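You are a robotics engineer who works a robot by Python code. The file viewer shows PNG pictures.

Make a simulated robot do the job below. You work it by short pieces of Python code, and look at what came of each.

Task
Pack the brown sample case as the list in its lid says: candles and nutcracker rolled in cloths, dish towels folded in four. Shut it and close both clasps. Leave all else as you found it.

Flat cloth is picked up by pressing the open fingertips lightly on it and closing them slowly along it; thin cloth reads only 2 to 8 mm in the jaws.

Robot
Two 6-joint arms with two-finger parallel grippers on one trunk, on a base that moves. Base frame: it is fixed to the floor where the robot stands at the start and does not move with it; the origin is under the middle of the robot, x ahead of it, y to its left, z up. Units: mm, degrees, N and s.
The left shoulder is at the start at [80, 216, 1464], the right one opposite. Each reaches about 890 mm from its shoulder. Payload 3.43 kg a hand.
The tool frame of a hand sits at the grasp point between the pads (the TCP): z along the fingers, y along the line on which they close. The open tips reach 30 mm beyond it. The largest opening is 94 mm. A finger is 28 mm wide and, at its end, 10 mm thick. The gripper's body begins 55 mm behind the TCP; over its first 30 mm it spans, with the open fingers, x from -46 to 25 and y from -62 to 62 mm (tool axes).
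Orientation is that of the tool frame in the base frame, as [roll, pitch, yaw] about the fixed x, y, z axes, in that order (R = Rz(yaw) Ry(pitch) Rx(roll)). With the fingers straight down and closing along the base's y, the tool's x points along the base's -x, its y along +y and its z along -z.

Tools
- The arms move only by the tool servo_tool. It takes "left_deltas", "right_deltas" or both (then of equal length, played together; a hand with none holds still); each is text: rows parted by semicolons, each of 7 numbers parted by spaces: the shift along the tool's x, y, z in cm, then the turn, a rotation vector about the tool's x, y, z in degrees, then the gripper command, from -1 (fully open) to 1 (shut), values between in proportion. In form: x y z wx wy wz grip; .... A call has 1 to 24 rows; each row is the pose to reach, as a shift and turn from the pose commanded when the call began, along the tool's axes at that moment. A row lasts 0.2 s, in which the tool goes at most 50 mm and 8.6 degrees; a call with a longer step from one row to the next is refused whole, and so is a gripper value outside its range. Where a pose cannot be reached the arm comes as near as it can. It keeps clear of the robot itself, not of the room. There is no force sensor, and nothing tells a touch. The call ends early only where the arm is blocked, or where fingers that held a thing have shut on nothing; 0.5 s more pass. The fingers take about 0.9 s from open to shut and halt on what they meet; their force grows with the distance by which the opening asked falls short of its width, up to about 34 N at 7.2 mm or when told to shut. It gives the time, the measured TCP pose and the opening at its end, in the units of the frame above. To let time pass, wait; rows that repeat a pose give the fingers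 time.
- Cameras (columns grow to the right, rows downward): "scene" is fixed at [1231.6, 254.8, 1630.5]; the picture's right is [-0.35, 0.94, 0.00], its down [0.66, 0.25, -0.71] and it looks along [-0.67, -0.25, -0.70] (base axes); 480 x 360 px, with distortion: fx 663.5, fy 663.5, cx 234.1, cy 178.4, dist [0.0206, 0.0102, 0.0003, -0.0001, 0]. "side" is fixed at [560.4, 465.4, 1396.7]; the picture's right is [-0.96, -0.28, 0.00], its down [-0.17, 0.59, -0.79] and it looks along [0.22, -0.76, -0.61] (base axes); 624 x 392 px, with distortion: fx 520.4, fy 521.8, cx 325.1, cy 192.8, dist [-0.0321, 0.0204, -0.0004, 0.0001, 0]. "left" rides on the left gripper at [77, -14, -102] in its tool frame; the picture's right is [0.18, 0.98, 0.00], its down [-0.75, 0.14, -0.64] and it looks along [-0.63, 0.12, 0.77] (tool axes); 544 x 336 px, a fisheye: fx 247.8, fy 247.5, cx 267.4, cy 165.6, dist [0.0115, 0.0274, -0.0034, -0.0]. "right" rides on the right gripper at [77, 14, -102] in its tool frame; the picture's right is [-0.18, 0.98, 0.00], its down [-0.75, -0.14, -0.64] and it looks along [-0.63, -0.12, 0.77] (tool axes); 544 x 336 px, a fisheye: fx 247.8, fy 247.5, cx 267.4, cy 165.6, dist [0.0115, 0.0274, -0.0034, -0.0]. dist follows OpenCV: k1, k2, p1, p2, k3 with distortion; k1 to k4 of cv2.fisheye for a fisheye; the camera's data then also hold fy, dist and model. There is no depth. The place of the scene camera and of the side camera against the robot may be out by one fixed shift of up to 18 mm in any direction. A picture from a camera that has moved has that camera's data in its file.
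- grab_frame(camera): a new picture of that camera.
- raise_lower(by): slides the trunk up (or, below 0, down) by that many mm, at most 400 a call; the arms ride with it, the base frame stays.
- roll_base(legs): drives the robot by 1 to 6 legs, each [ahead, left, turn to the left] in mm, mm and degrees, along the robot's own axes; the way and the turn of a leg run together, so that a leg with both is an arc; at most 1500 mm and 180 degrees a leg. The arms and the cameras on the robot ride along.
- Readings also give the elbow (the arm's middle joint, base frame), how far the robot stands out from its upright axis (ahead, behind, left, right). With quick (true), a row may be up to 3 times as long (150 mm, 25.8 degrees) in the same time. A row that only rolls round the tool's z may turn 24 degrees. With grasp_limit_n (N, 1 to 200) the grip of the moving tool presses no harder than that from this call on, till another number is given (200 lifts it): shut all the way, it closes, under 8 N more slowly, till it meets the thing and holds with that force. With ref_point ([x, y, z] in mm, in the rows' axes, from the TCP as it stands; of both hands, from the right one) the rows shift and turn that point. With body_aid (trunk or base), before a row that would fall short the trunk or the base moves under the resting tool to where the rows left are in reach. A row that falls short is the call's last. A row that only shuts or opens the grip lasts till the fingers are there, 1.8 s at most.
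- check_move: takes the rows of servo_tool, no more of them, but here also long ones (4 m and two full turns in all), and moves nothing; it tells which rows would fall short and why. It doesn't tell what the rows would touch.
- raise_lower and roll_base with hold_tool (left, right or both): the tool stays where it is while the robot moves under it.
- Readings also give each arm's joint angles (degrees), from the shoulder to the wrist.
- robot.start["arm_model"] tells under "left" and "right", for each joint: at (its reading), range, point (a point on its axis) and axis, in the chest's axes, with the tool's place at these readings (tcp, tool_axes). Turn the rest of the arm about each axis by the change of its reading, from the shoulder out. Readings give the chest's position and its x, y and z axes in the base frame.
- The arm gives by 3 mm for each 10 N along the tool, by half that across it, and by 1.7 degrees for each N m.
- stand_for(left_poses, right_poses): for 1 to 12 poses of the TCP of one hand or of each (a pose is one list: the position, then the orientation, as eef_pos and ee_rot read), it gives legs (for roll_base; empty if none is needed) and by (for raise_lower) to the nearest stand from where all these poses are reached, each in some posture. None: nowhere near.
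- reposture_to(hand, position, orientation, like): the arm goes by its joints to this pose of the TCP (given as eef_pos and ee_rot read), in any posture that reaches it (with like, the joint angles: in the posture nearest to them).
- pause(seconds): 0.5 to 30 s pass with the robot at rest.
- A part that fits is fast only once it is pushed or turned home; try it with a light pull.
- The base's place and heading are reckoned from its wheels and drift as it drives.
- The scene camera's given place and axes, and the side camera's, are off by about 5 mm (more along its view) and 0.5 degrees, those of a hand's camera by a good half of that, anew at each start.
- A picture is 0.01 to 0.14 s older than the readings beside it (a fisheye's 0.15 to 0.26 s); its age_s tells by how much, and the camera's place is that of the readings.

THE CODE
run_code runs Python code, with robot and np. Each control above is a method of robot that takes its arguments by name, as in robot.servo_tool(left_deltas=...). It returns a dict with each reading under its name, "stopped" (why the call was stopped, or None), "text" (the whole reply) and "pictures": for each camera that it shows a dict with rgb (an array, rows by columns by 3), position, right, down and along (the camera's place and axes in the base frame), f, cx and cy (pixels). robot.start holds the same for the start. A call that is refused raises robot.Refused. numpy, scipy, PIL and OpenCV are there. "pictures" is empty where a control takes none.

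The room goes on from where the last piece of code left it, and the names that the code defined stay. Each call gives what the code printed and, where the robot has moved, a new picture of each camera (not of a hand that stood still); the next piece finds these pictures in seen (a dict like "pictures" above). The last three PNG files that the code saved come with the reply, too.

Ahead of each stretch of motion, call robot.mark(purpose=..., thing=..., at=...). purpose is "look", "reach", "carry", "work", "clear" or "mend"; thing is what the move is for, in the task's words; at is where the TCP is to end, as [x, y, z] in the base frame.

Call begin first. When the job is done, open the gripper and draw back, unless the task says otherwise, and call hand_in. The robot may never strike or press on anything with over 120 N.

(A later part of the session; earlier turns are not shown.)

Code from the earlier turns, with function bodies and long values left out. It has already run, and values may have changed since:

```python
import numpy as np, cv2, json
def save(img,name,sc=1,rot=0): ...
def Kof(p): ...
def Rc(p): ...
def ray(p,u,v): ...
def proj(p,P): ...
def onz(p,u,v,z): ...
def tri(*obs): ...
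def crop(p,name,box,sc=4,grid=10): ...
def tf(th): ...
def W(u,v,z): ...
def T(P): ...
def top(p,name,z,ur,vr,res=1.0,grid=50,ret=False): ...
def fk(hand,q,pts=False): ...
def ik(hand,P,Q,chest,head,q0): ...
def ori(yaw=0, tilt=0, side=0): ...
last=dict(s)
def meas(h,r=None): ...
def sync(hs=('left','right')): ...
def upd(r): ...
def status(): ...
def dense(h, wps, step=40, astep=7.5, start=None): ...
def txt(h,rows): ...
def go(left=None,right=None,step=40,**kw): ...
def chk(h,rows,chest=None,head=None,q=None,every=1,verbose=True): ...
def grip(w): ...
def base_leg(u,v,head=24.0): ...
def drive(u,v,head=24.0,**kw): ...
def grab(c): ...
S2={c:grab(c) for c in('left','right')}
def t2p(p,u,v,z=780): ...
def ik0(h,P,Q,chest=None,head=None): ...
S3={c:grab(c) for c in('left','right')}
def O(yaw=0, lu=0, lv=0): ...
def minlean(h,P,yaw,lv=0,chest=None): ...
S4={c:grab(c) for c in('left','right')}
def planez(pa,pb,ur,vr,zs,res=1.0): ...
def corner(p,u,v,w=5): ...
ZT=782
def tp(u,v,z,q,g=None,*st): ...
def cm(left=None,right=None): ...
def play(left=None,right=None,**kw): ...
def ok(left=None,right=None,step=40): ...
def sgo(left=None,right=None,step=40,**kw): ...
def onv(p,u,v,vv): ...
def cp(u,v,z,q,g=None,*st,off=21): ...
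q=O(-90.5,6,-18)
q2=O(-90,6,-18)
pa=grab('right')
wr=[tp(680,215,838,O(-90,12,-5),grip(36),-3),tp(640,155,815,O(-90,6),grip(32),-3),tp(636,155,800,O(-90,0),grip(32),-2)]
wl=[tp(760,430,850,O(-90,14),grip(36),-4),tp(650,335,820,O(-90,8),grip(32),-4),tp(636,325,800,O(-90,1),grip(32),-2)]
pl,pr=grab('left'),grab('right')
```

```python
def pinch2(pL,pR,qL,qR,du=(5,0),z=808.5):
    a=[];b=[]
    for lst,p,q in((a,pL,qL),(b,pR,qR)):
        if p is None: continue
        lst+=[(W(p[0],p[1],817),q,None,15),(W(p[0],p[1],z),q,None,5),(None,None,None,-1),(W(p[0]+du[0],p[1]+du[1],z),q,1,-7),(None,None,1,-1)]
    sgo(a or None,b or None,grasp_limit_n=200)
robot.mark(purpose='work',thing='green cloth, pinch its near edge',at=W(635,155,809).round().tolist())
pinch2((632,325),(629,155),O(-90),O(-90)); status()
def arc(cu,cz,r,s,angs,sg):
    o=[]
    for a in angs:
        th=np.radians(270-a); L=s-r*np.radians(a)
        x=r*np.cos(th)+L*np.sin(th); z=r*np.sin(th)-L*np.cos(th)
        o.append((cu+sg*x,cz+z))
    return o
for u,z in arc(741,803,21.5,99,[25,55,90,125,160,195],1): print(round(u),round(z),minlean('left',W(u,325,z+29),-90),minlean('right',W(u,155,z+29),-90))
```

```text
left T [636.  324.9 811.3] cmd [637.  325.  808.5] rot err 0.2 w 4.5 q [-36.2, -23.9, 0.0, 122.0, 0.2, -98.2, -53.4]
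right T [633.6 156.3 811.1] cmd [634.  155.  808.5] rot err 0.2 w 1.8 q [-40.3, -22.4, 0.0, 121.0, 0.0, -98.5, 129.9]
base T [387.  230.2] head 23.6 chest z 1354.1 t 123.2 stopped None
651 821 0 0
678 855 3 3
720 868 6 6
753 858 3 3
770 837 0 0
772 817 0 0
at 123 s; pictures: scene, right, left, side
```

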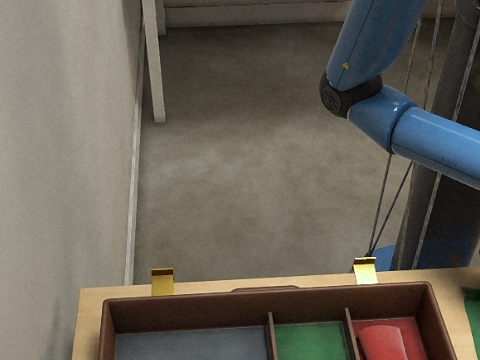

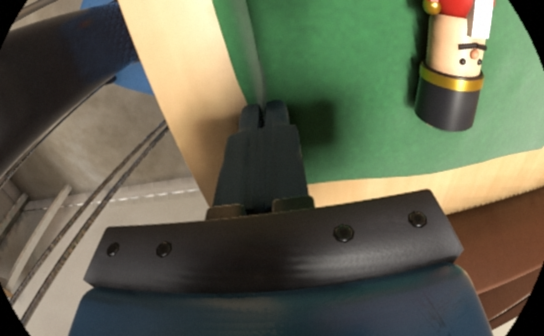

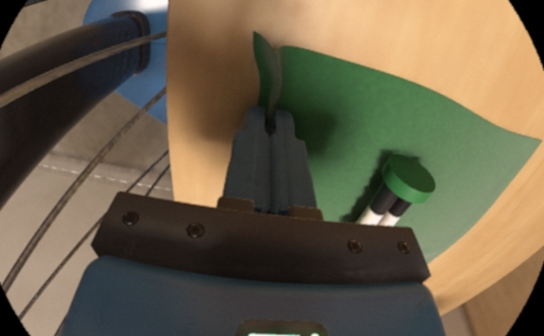

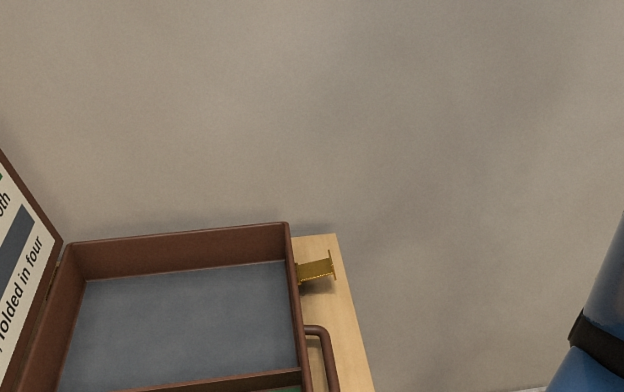

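```python
pr=seen['right']; pl=seen['left']
a=T(onz(pr,416,100,803)); b=T(onz(pr,477,112,803)); print(a,b,T(onz(pl,408,172,803)))
cu=(a[0]+b[0])/2; print(cu)
cu=float(np.clip(cu,728,743)); sL=cu-636
pp=arc(cu,803,21.5,sL-3,[25,55,90,125,160,190],1); print(np.round(pp))
ll=[2,7,10,7,2,-3]
wl=[tp(u+1,325,z,O(-90,l),1,-2) for (u,z),l in zip(pp,ll)]; wr=[tp(u-1,155,z,O(-90,l),1,-2) for (u,z),l in zip(pp,ll)]
robot.mark(purpose='work',thing='green cloth, lay its edge over the nutcracker',at=wr[-1][0].round().tolist())
sgo(wl,wr); status()
pl,pr=grab('left'),grab('right')
crop(pl,'a.png',(60,0,460,240),2.5,0); crop(pr,'b.png',(100,0,500,240),2.5,0)
```

```text
[718.11271955 173.73115815 803.        ] [766.60421991 161.82870245 803.        ] [730.43695926 322.99784962 803.        ]
742.358469729447
[[648. 823.]
 [677. 858.]
 [721. 873.]
 [757. 862.]
 [776. 838.]
 [778. 819.]]
left T [781.  325.3 847.5] cmd [780.2 325.  848.1] rot err 0.4 w 1.8 q [-20.9, -1.3, 0.0, 109.0, 0.8, -110.4, -68.4]
right T [779.1 156.  847.6] cmd [778.2 155.  848.1] rot err 0.4 w 1.8 q [-23.7, -0.4, 0.0, 108.0, 1.3, -110.0, 113.7]
base T [387.1 230.2] head 23.6 chest z 1354.0 t 126.6 stopped None
at 127 s; pictures: scene, right, left, side, a.png, b.png
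```

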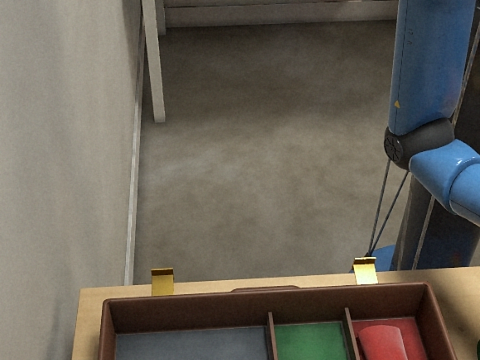

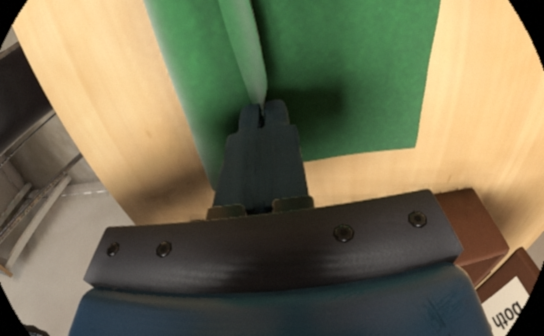

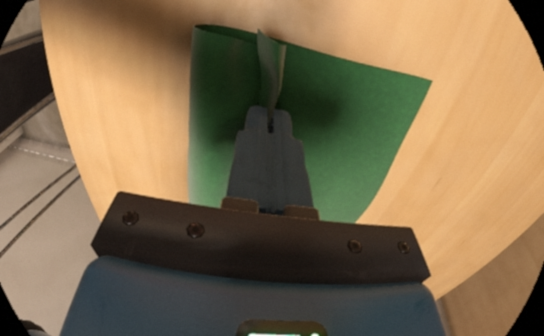

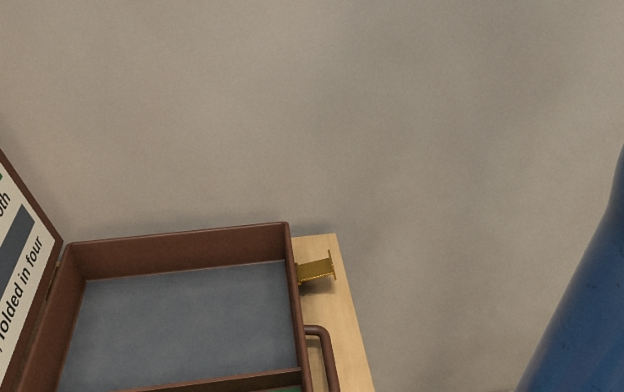

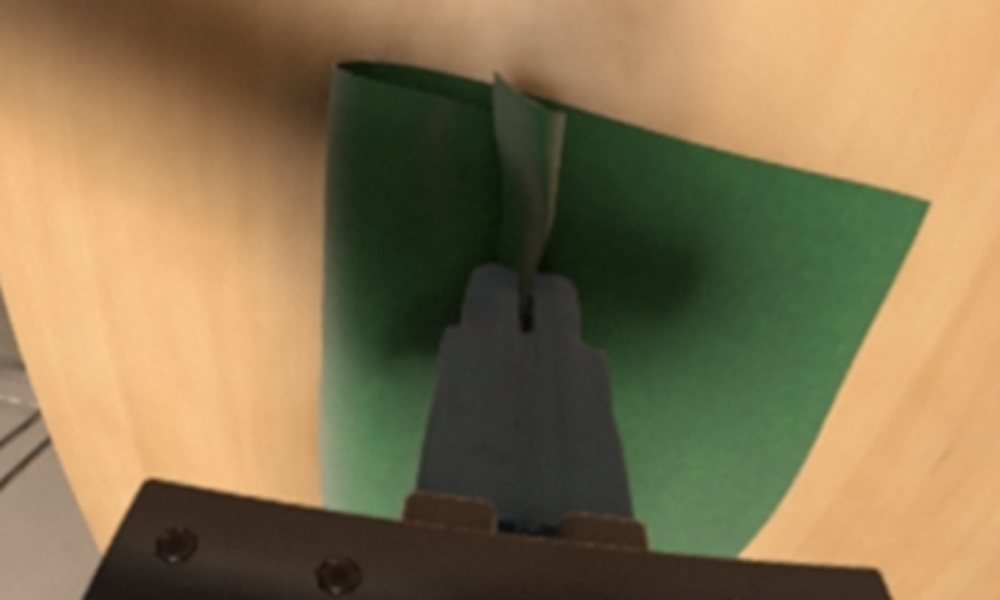

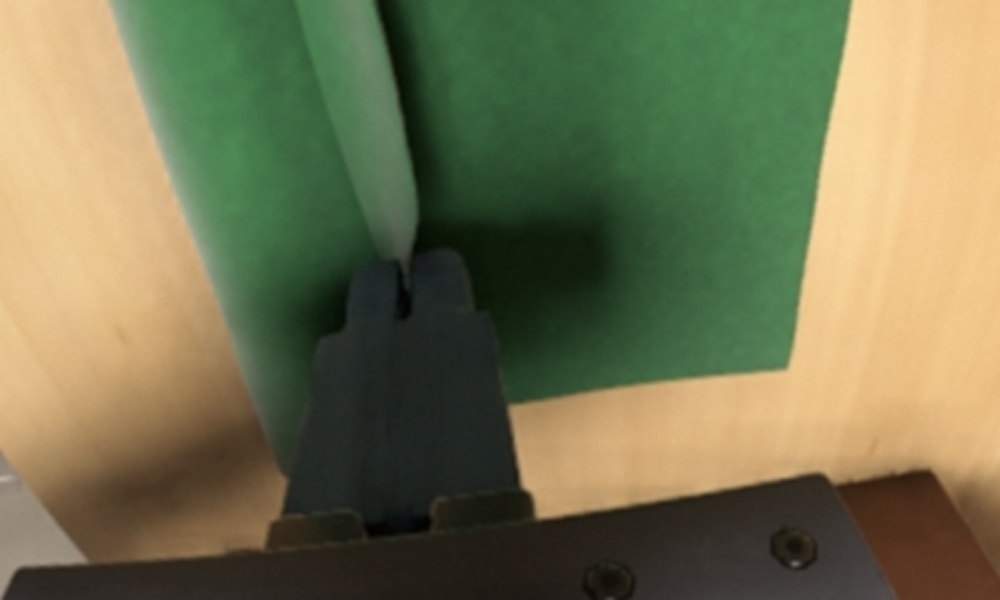

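```python
wl=[tp(779,325,801,O(-90,-8),1,-2),(None,None,grip(14),-1)]; wr=[tp(777,155,801,O(-90,-8),1,-2),(None,None,grip(14),-1)]
sgo(wl,wr)
robot.mark(purpose='reach',thing='far edge of the green cloth',at=W(884,155,830).round().tolist())
wl=[tp(800,325,795,O(-90,-6),grip(14),-2),tp(825,325,800,O(-90,-4),grip(18),-2),tp(884,325,802,O(-90,0),grip(32),-3)]
wr=[tp(798,155,795,O(-90,-6),grip(14),-2),tp(825,155,800,O(-90,-4),grip(18),-2),tp(884,155,802,O(-90,0),grip(32),-3)]
sgo(wl,wr); status()
pl,pr=grab('left'),grab('right')
top(pl,'a.png',ZT+1,(660,950),(200,450),0.35,25); top(pr,'b.png',ZT+1,(660,950),(20,270),0.35,25)
```

```text
left T [884.6 325.8 830.8] cmd [884.  325.  831.5] rot err 0.2 w 31.8 q [-16.1, 12.3, 0.0, 89.4, 0.0, -101.8, -73.5]
right T [884.5 155.3 831.2] cmd [884.  155.  831.5] rot err 0.1 w 31.8 q [-18.8, 13.4, 0.0, 87.9, -0.1, -101.3, 108.4]
base T [387.1 230.3] head 23.6 chest z 1354.0 t 130.1 stopped None
at 130 s; pictures: scene, right, left, side, a.png, b.png
```

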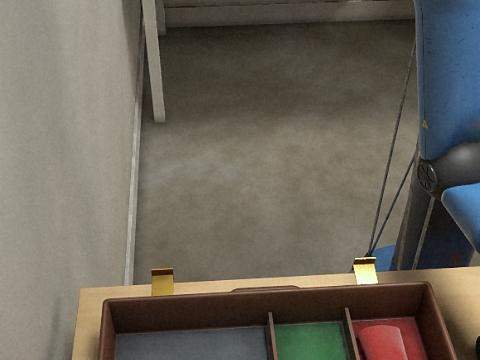

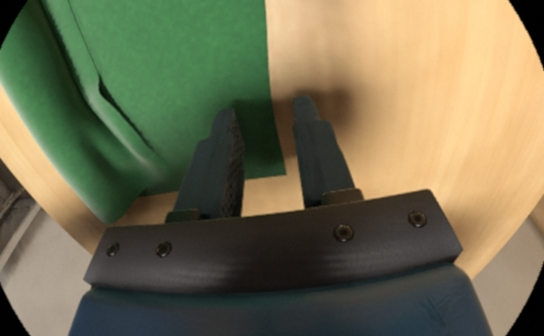

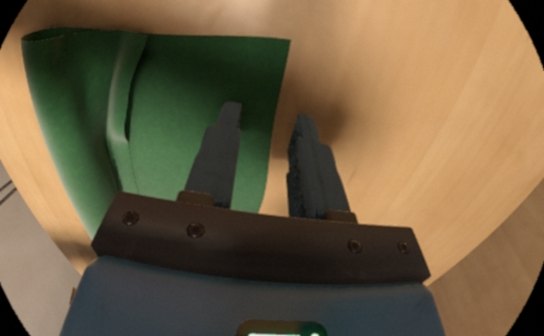

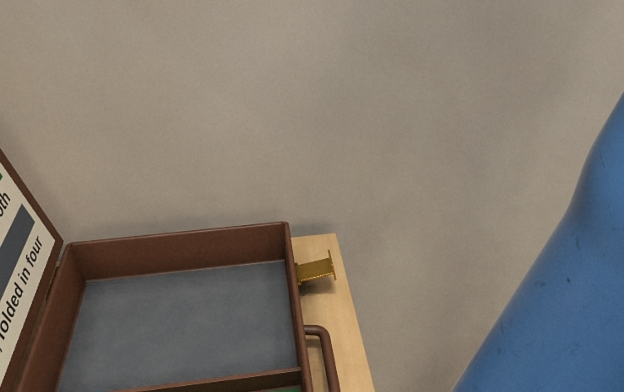

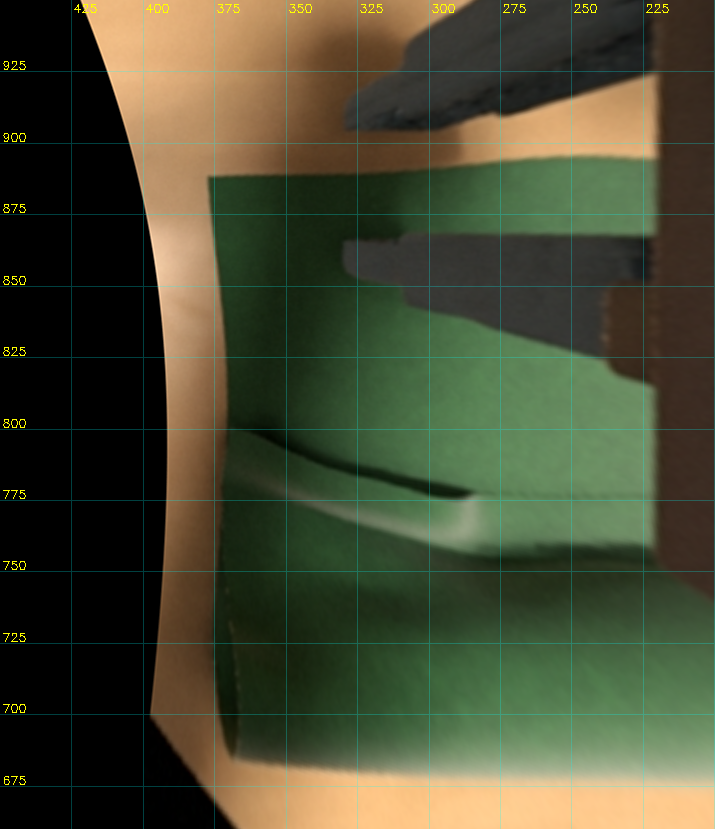

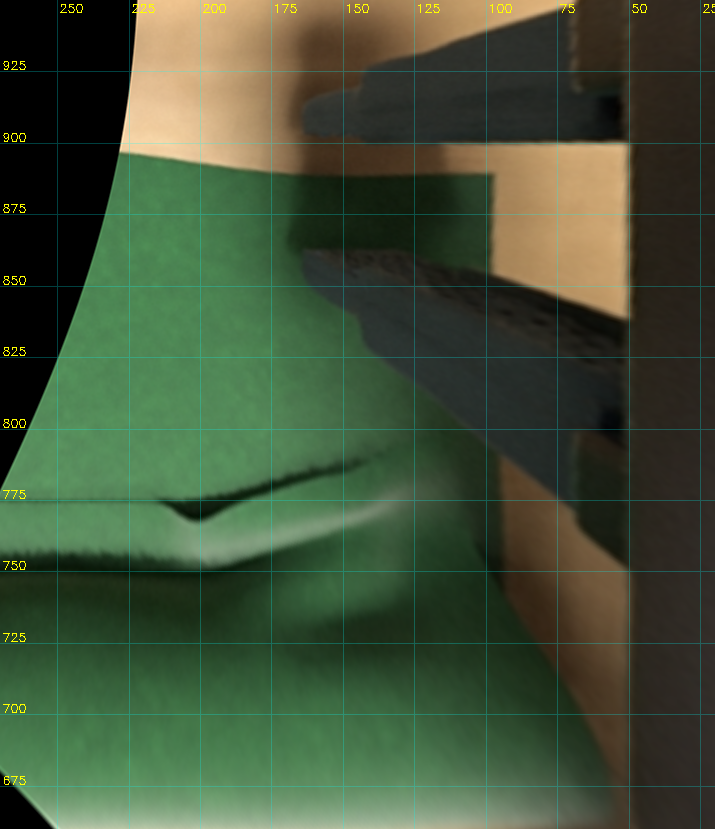

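```python
robot.mark(purpose='work',thing='green cloth, pinch its far edge',at=W(862,155,809).round().tolist())
sgo([(W(869,325,822),None,None)],[(W(868,155,822),None,None)]) if False else None
pinch2((869,325),(868,155),O(-90),O(-90),du=(-7,0)); status()
pl,pr=grab('left'),grab('right')
top(pl,'a.png',ZT+1,(660,950),(200,450),0.45,25); top(pr,'b.png',ZT+1,(660,950),(20,270),0.45,25)
```

```text
left T [863.1 325.4 811.4] cmd [862.  325.  808.5] rot err 0.5 w 1.8 q [-17.0, 8.5, 0.0, 90.8, 0.0, -99.0, -72.6]
right T [862.7 156.1 811.1] cmd [861.  155.  808.5] rot err 0.5 w 1.9 q [-19.8, 9.7, 0.0, 89.3, 0.0, -98.4, 109.4]
base T [387.1 230.2] head 23.6 chest z 1354.0 t 133.5 stopped None
at 134 s; pictures: scene, right, left, side, a.png, b.png
```

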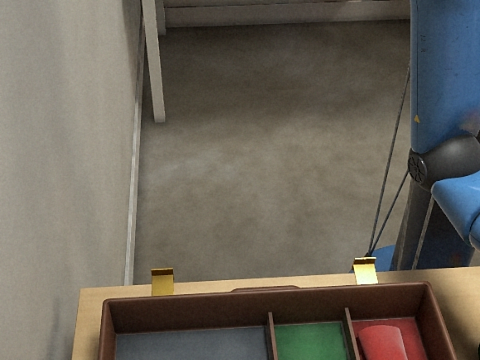

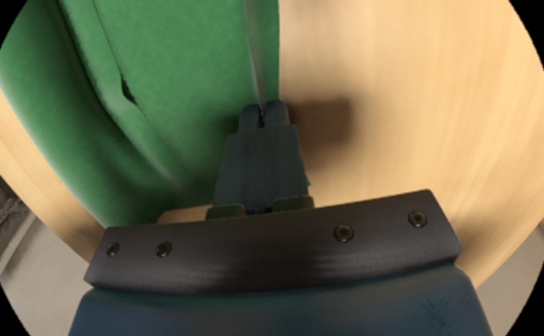

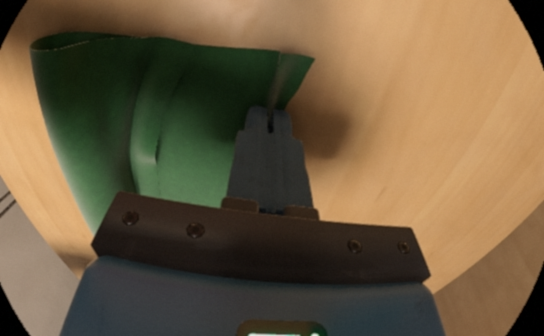

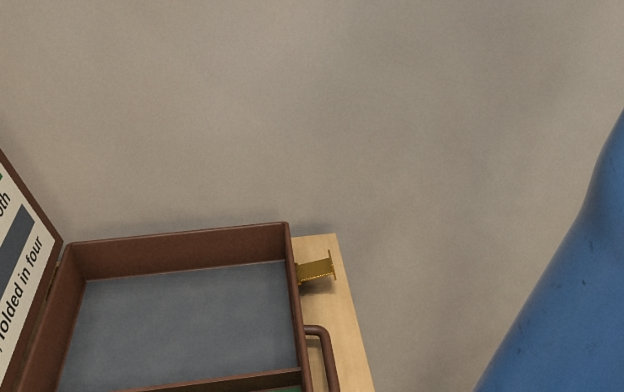

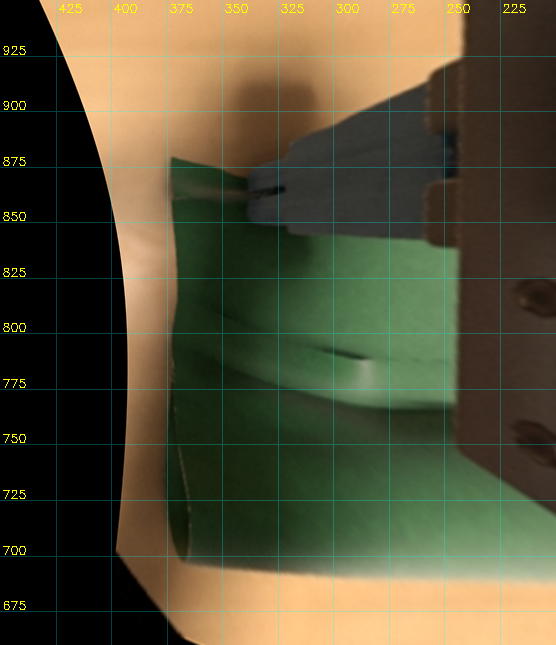

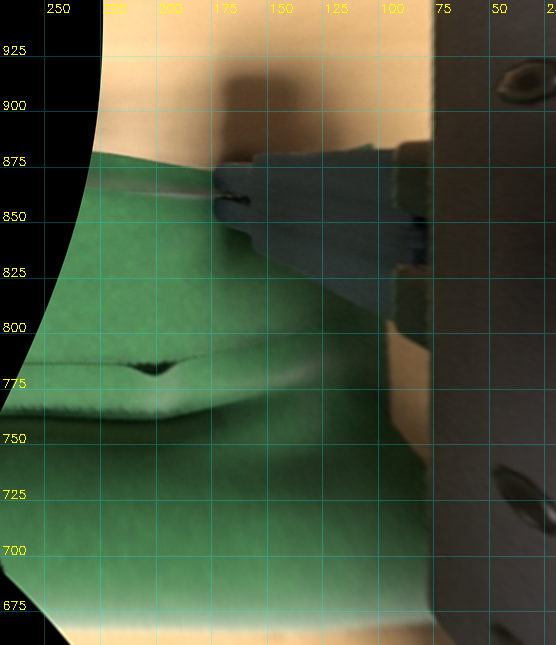

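```python
pp=arc(746,803,24,116,[20,45,75,105,135,165,195],-1)+[(704,803)]; print(np.round(pp))
ll=[0,4,11,12,11,10,10,12]
wl=[tp(u,325,z,O(-90,l),1,-2) for (u,z),l in zip(pp,ll)]; wr=[tp(u-1,155,z,O(-90,l),1,-2) for (u,z),l in zip(pp,ll)]
robot.mark(purpose='work',thing='green cloth, wrap it round the nutcracker',at=wr[-1][0].round().tolist())
sgo(wl,wr); status()
pl,pr=grab('left'),grab('right')
crop(pl,'a.png',(60,0,460,240),2.5,0); crop(pr,'b.png',(100,0,500,240),2.5,0)
```

```text
[[855. 817.]
 [832. 855.]
 [791. 878.]
 [751. 879.]
 [721. 862.]
 [707. 838.]
 [707. 817.]
 [704. 803.]]
left T [698.3 325.8 831.5] cmd [697.9 325.  831.9] rot err 0.2 w 1.8 q [-33.2, -21.2, 0.0, 123.1, -6.4, -92.0, -57.3]
right T [697.  155.9 831.1] cmd [696.9 155.  831.9] rot err 0.3 w 1.8 q [-37.0, -19.7, 0.0, 121.9, -7.1, -92.3, 125.8]
base T [387.  230.2] head 23.6 chest z 1354.0 t 137.2 stopped None
at 137 s; pictures: scene, right, left, side, a.png, b.png
```

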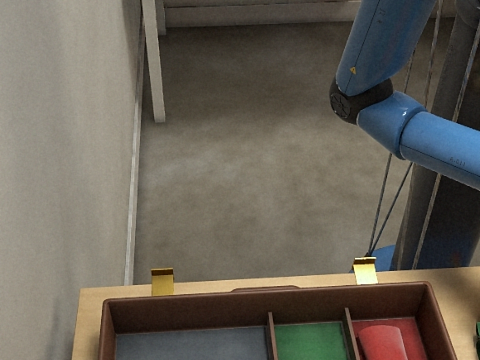

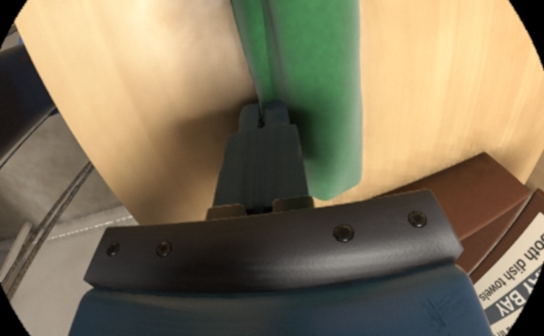

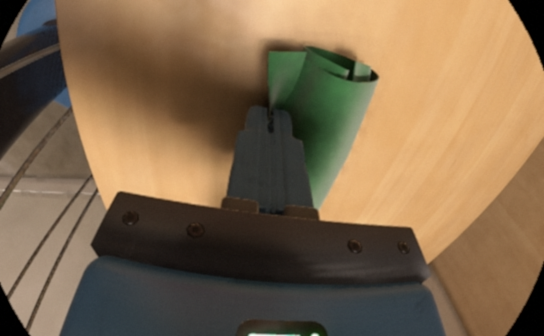

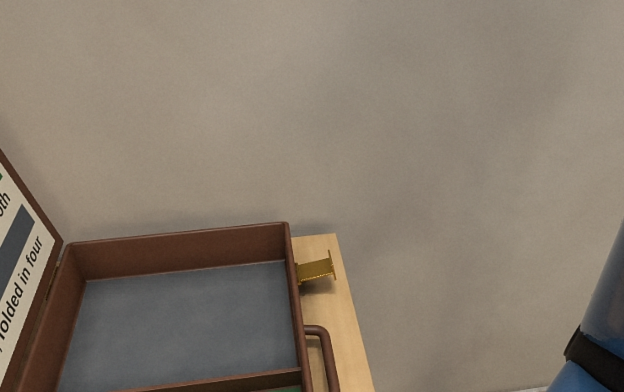

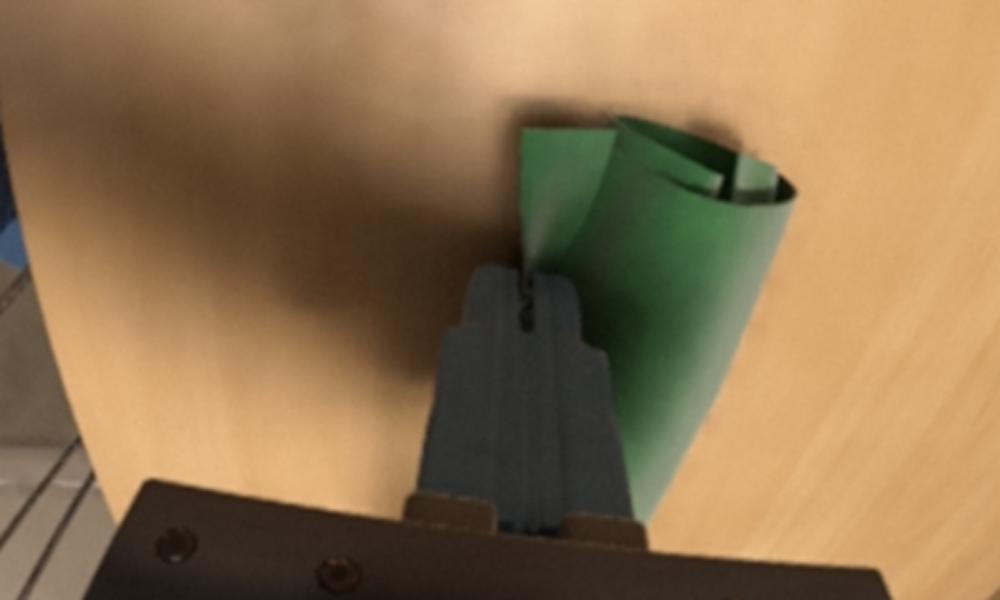

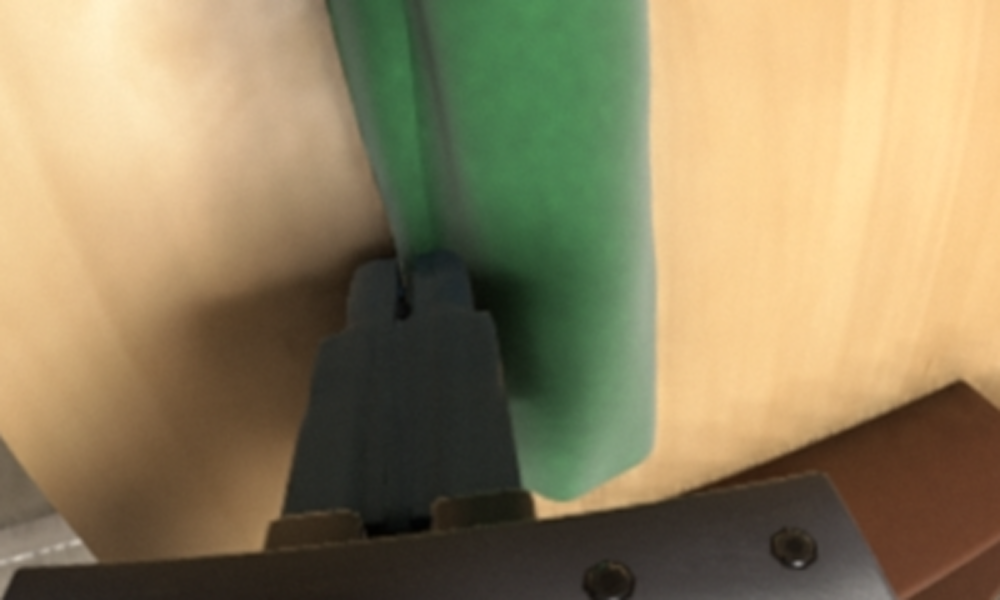

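```python
robot.mark(purpose='clear',thing='green cloth hem',at=W(675,155,830).round().tolist())
wl=[tp(702,325,791,O(-90,10),1,-1),(None,None,grip(14),-1),tp(696,325,787,O(-90,6),grip(14),-2),tp(668,325,787,O(-90,2),grip(14),-2),tp(665,345,830,O(-90,6),grip(30),-2),tp(740,470,865,O(-90,12),grip(50),-4)]
wr=[tp(701,155,791,O(-90,10),1,-1),(None,None,grip(14),-1),tp(695,155,787,O(-90,6),grip(14),-2),tp(667,155,787,O(-90,2),grip(14),-2),tp(670,155,835,O(-90,6),grip(40),-2),tp(738,238,850,O(-90,4),grip(76),-4)]
sgo(wl,wr); status()
pl,pr=grab('left'),grab('right')
top(pl,'a.png',803,(640,850),(250,450),0.3,25); top(pr,'b.png',803,(640,850),(50,330),0.3,25)
```

```text
left T [735.1 471.8 892.6] cmd [733.9 470.  893.9] rot err 0.4 w 49.8 q [6.4, -19.3, 0.0, 133.0, 1.4, -101.8, -95.8]
right T [737.4 239.8 878.8] cmd [735.9 238.  879.4] rot err 0.4 w 76.3 q [-41.5, -0.9, 0.0, 114.4, -2.7, -110.6, 130.2]
base T [387.1 230.3] head 23.6 chest z 1354.0 t 140.4 stopped None
at 140 s; pictures: scene, right, left, side, a.png, b.png
```

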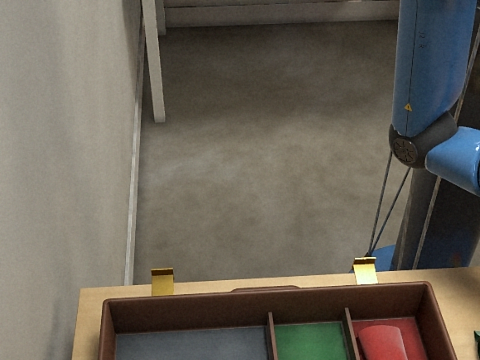

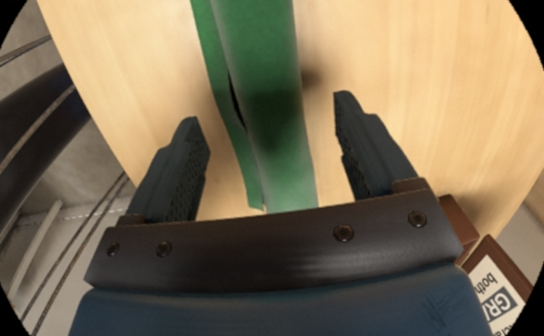

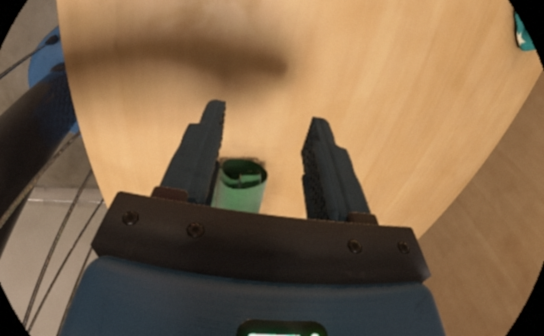

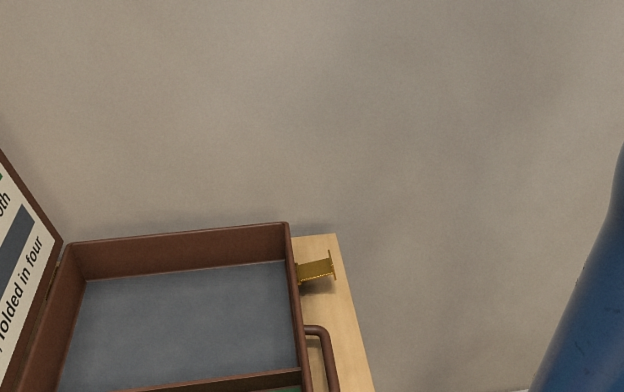

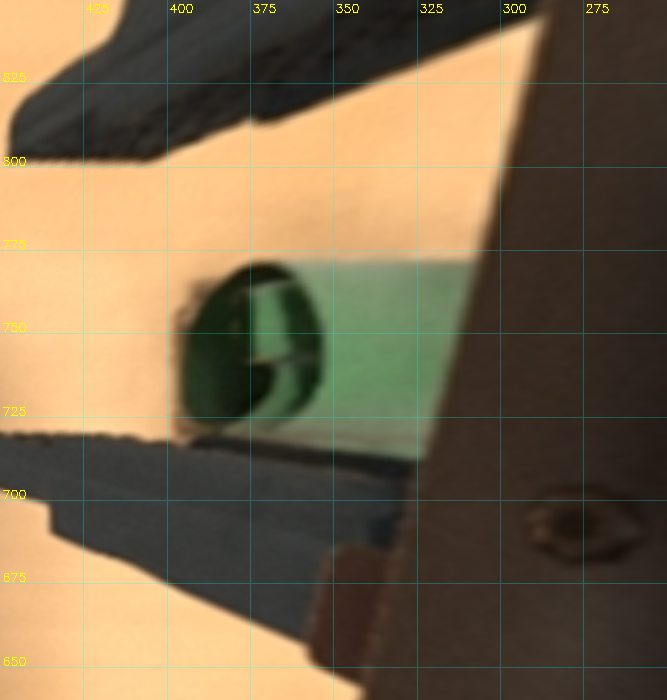

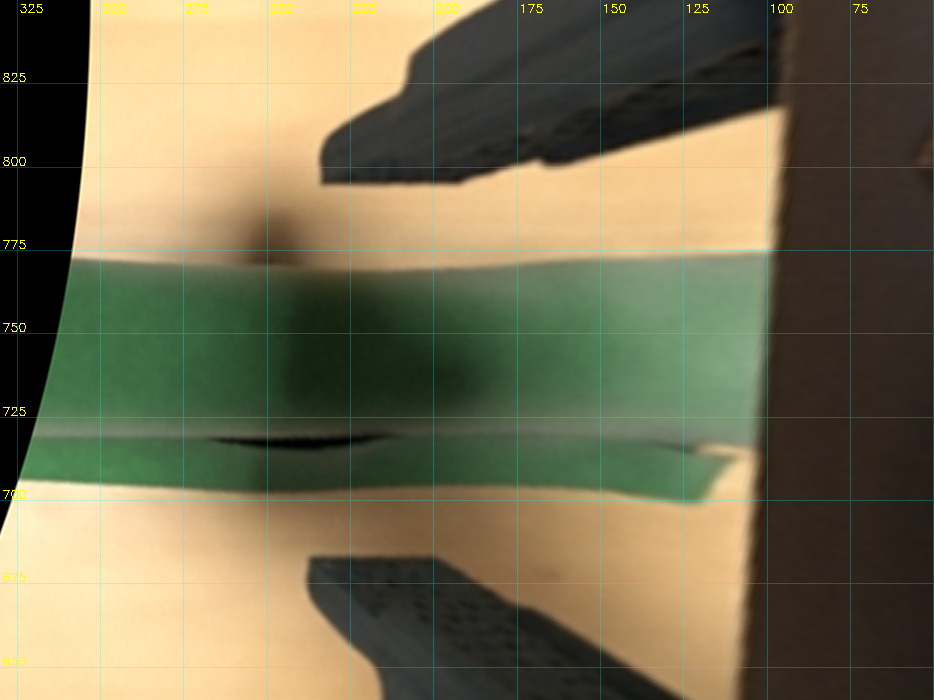

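```python
robot.mark(purpose='reach',thing='nutcracker roll',at=W(744,237,822).round().tolist())
sgo(right=[(W(743.5,236,858),O(-90,0),grip(66),-2),(W(743.5,236,822),None,None,12)])
go(right=[(None,None,1)],grasp_limit_n=15); status()
pa=grab('right')
assert 38<last['right_width']<52
robot.mark(purpose='carry',thing='nutcracker roll to the green bay',at=W(829,-60,915).round().tolist())
wr=[(W(750,236,865),O(-90,2),None,15),(W(800,190,905),O(-45,8)),(W(829,110,916),O(0,8)),(W(829,-50,918),O(0,8))]
print([minlean('right',w[0],y) for w,y in zip(wr,(-90,-45,0,0))])
```

```text
left T [734.2 471.1 893.3] cmd [733.9 470.  893.9] rot err 0.2 w 49.8 q [6.2, -19.3, 0.0, 133.0, 1.3, -101.8, -95.6]
right T [744.4 236.8 821.3] cmd [743.5 236.  822. ] rot err 0.3 w 42.8 q [-38.8, -0.4, 0.0, 103.3, 0.1, -102.8, 128.6]
base T [387.1 230.2] head 23.6 chest z 1354.0 t 143.7 stopped None
[0, 6, 9, 9]
at 144 s; pictures: scene, right, side
```

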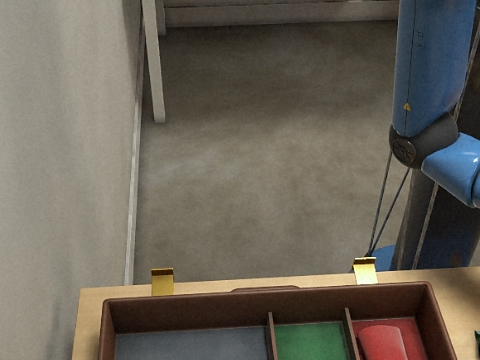

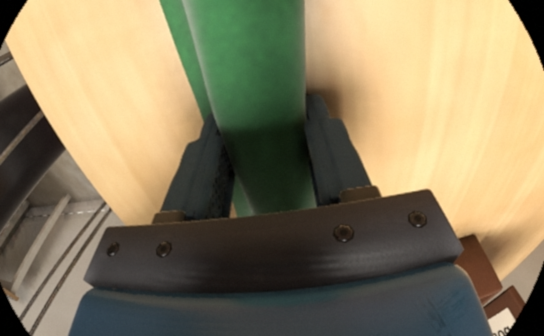

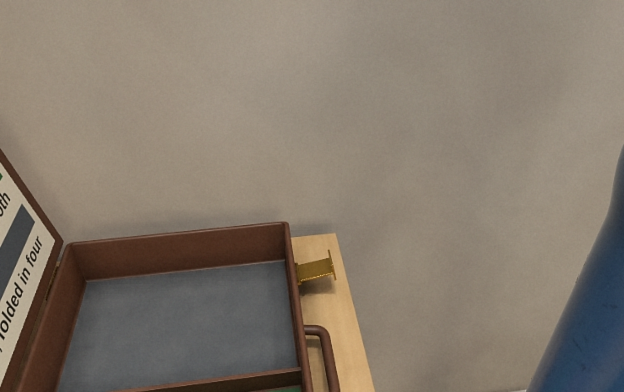

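```python
upd(robot.raise_lower(by=70)); sync()
wr=[(W(795,190,915),O(-45,0)),(W(829,110,922),O(0,0)),(W(829,-60,922),O(0,0))]
sgo(right=wr,step=35); status()
pr=grab('right'); top(pr,'a.png',790,(680,1030),(-450,80),0.5,25)
```

```text
left T [734.1 471.5 963.5] cmd [734.  471.2 963.2] rot err 0.1 w 49.8 q [6.3, -19.3, 0.0, 133.1, 1.3, -101.9, -95.6]
right T [830.8 -59.5 923.8] cmd [829. -60. 922.] rot err 0.2 w 42.6 q [11.5, 3.3, 0.0, 105.0, -0.2, -108.4, -12.1]
base T [387.1 230.2] head 23.6 chest z 1423.8 t 150.3 stopped None
at 151 s; pictures: scene, right, left, side, a.png
```

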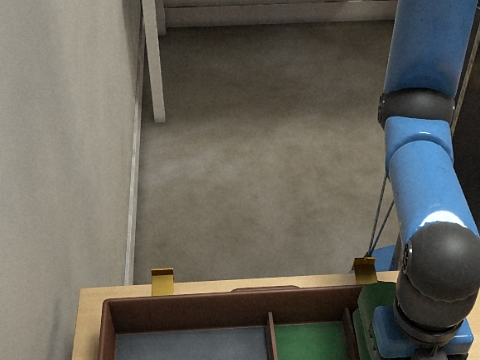

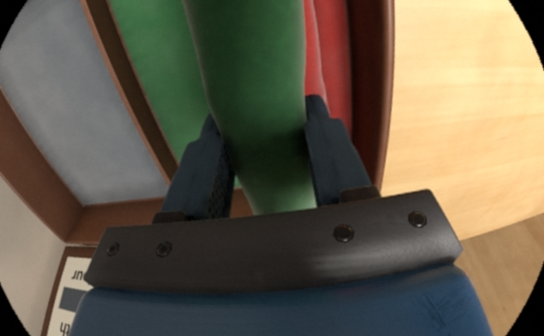

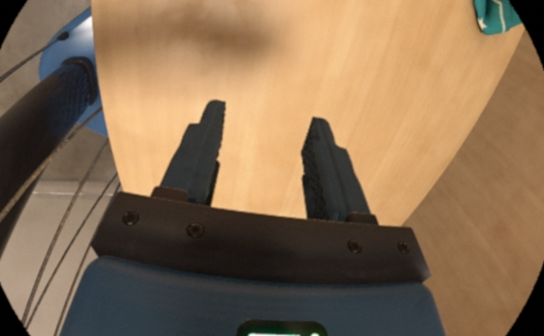

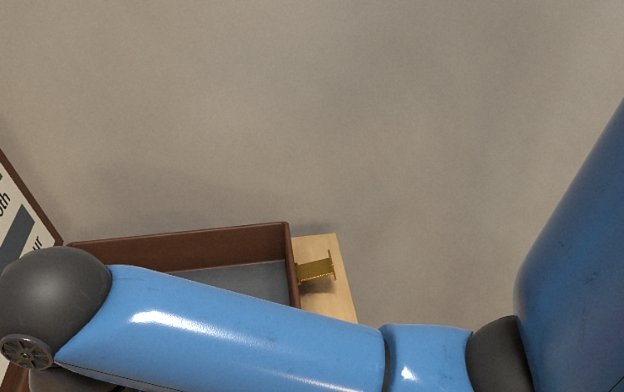

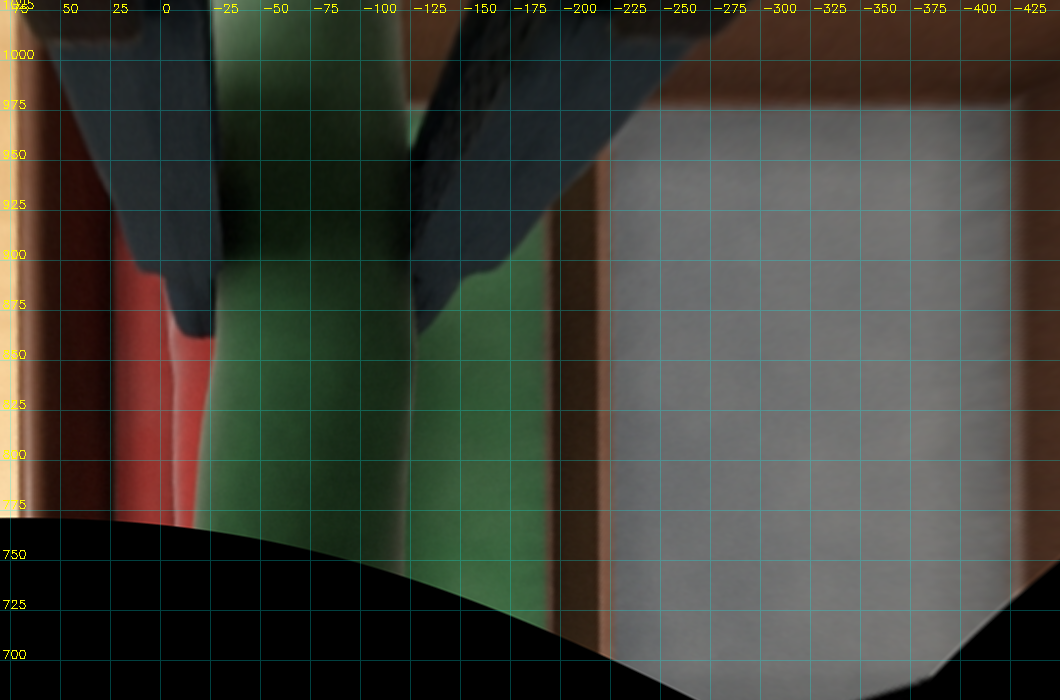

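```python
k=dict(off=18.5)
wr=[cp(824,-112,885,O(0,0,12),None,25,**k),cp(824,-124,855,O(0,0,24),None,15,**k),cp(824,-126,838,O(0,0,24),None,10,**k),cp(824,-135,823,O(0,0,22),None,-3,**k),cp(824,-141,813,O(0,0,15),None,-3,**k)]
robot.mark(purpose='carry',thing='nutcracker roll into the green bay',at=wr[-1][0].round().tolist())
sgo(right=wr); status()
pa=grab('right'); crop(pa,'a.png',(100,0,440,230),3)
```

```text
left T [734.  471.3 963.6] cmd [734.  471.2 963.2] rot err 0.1 w 49.8 q [6.3, -19.3, 0.0, 133.1, 1.3, -101.9, -95.6]
right T [ 826.1 -145.6  832.7] cmd [ 824.  -145.8  830.9] rot err 0.3 w 42.4 q [30.8, 10.3, 0.0, 78.6, 13.0, -96.5, -30.9]
base T [387.1 230.3] head 23.6 chest z 1423.8 t 155.6 stopped None
at 156 s; pictures: scene, right, side, a.png
```

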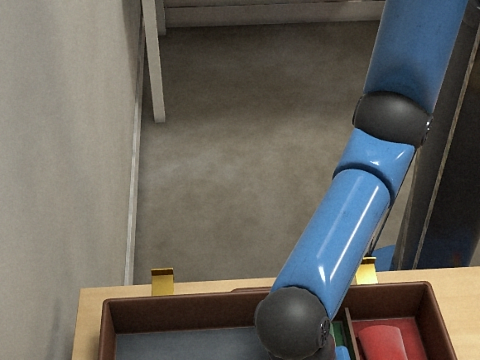

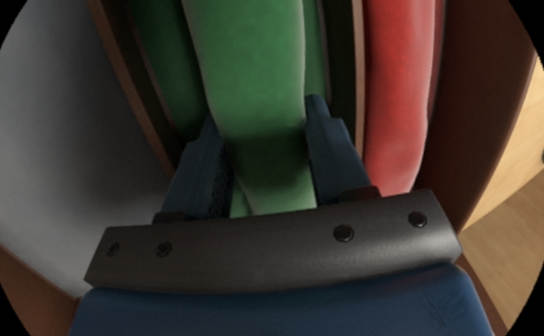

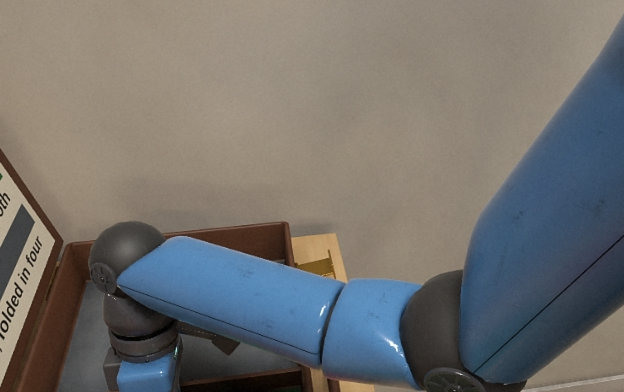

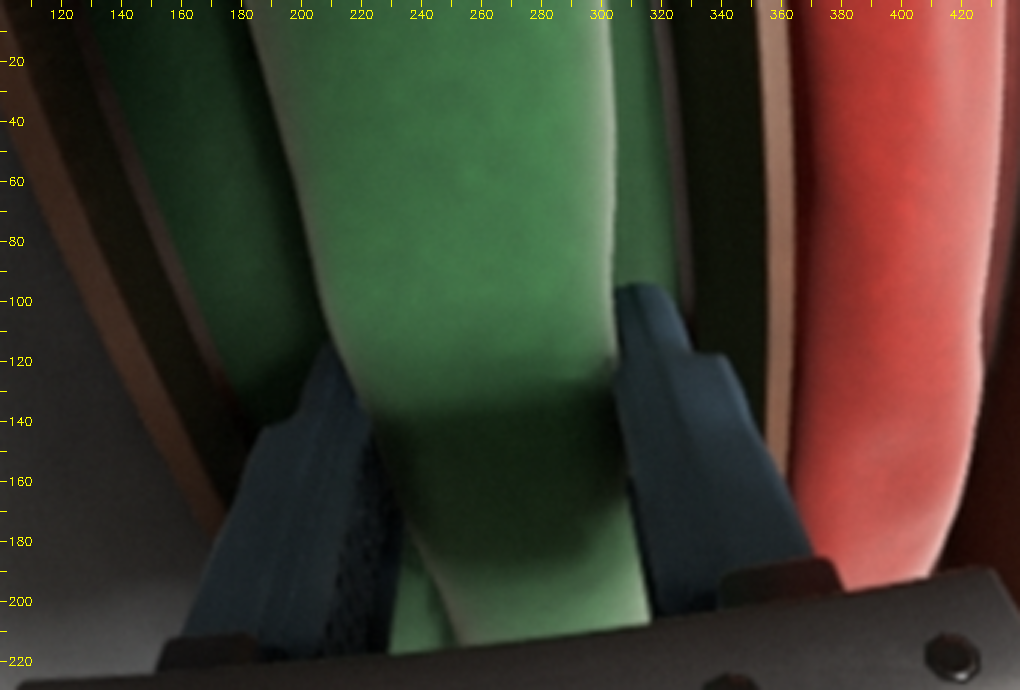

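```python
sgo(right=[cp(824,-141,811,O(0,0,15),None,-1,**k),(None,None,None,-1)]); status()
robot.mark(purpose='clear',thing='nutcracker roll',at=W(790,-130,960).round().tolist())
sgo(right=[(None,None,grip(54)),cp(824,-151,850,O(0,0,13),None,15,**k),(W(790,-130,960),O(0,3,0),grip(70),35)]); status()
pr=grab('right'); top(pr,'a.png',812,(660,1030),(-280,60),0.4,25)
ps=grab('scene'); crop(ps,'b.png',(240,270,460,360),5)
```

```text
left T [733.9 471.5 963.7] cmd [734.  471.2 963.2] rot err 0.1 w 49.8 q [6.3, -19.3, 0.0, 133.1, 1.3, -101.9, -95.6]
right T [ 826.3 -145.7  831.3] cmd [ 824.  -145.8  828.9] rot err 0.3 w 42.4 q [30.8, 10.5, 0.0, 78.0, 13.1, -96.3, -31.0]
base T [387.1 230.2] head 23.6 chest z 1423.9 t 156.3 stopped None
left T [734.  471.4 963.6] cmd [734.  471.2 963.2] rot err 0.1 w 49.8 q [6.3, -19.3, 0.0, 133.1, 1.3, -101.9, -95.6]
right T [ 791.7 -129.7  961.8] cmd [ 790. -130.  960.] rot err 0.3 w 70.3 q [24.7, 1.0, 0.0, 114.7, 1.1, -112.8, -24.7]
base T [387.  230.3] head 23.6 chest z 1423.7 t 158.7 stopped None
at 159 s; pictures: scene, right, side, a.png, b.png
```

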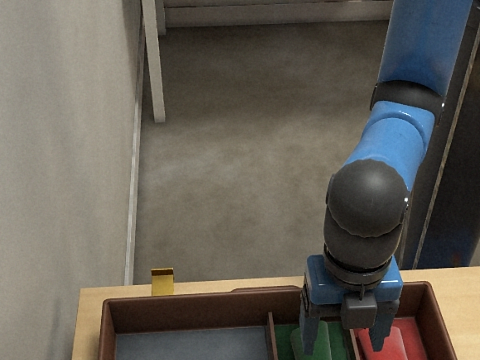

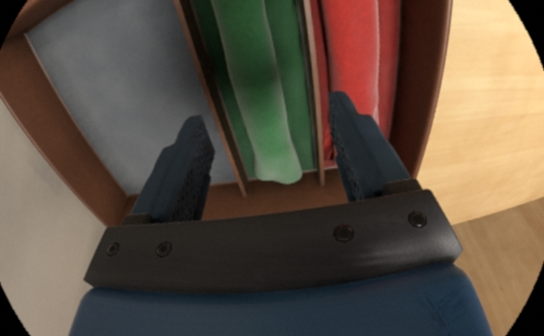

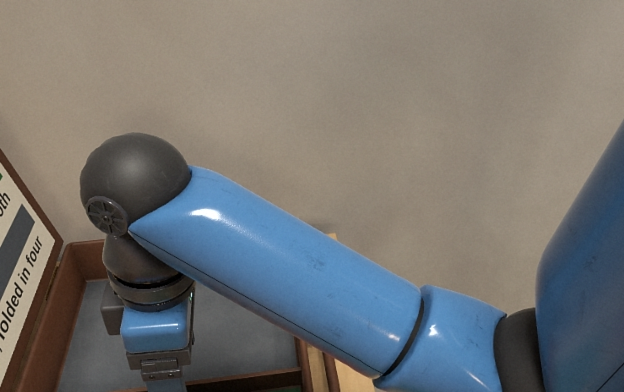

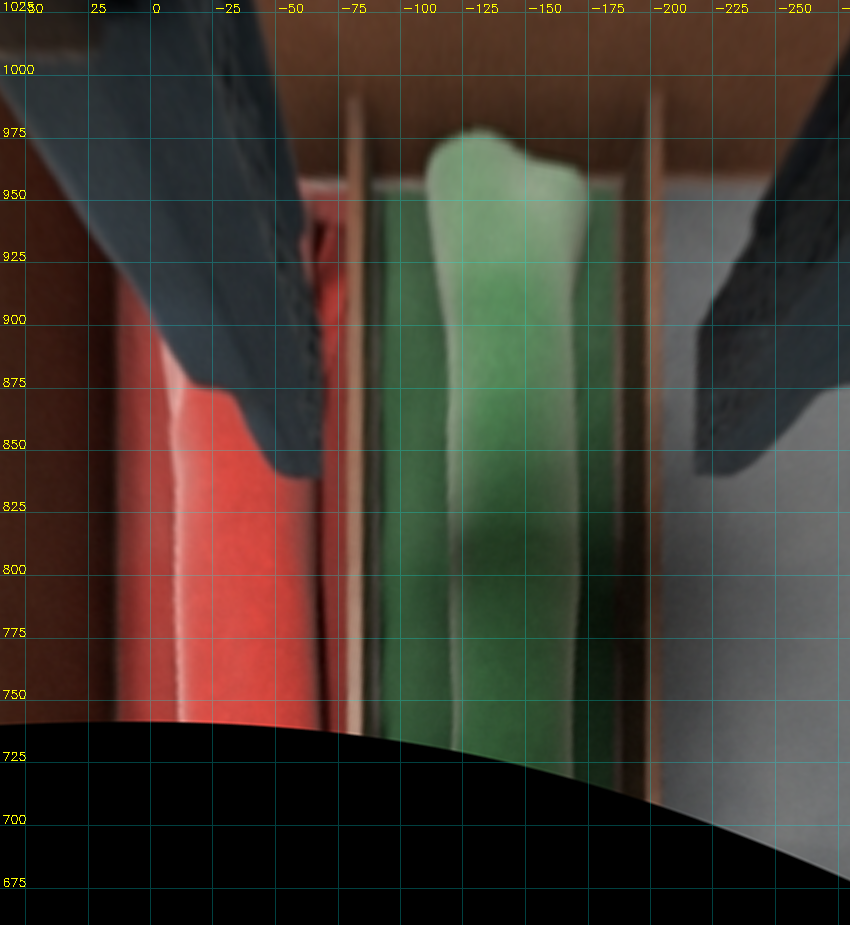

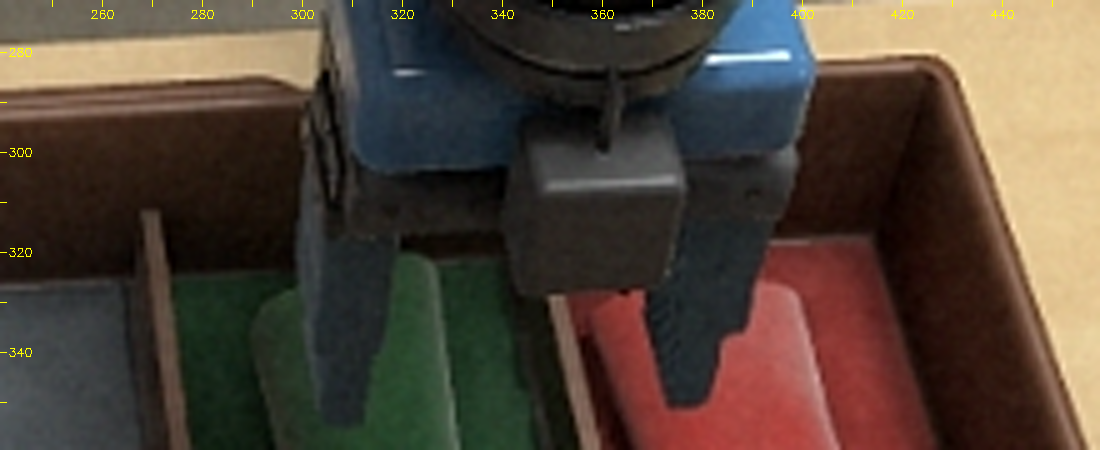

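```python
top(S2['left'],'a.png',795,(560,920),(680,1040),0.4,25)
top(S4['left'],'b.png',790,(560,920),(680,900),0.4,25)
top(S3['left'],'c.png',800,(990,1260),(560,920),0.3,25)
```

```text
at 159 s; pictures: a.png, b.png, c.png
```

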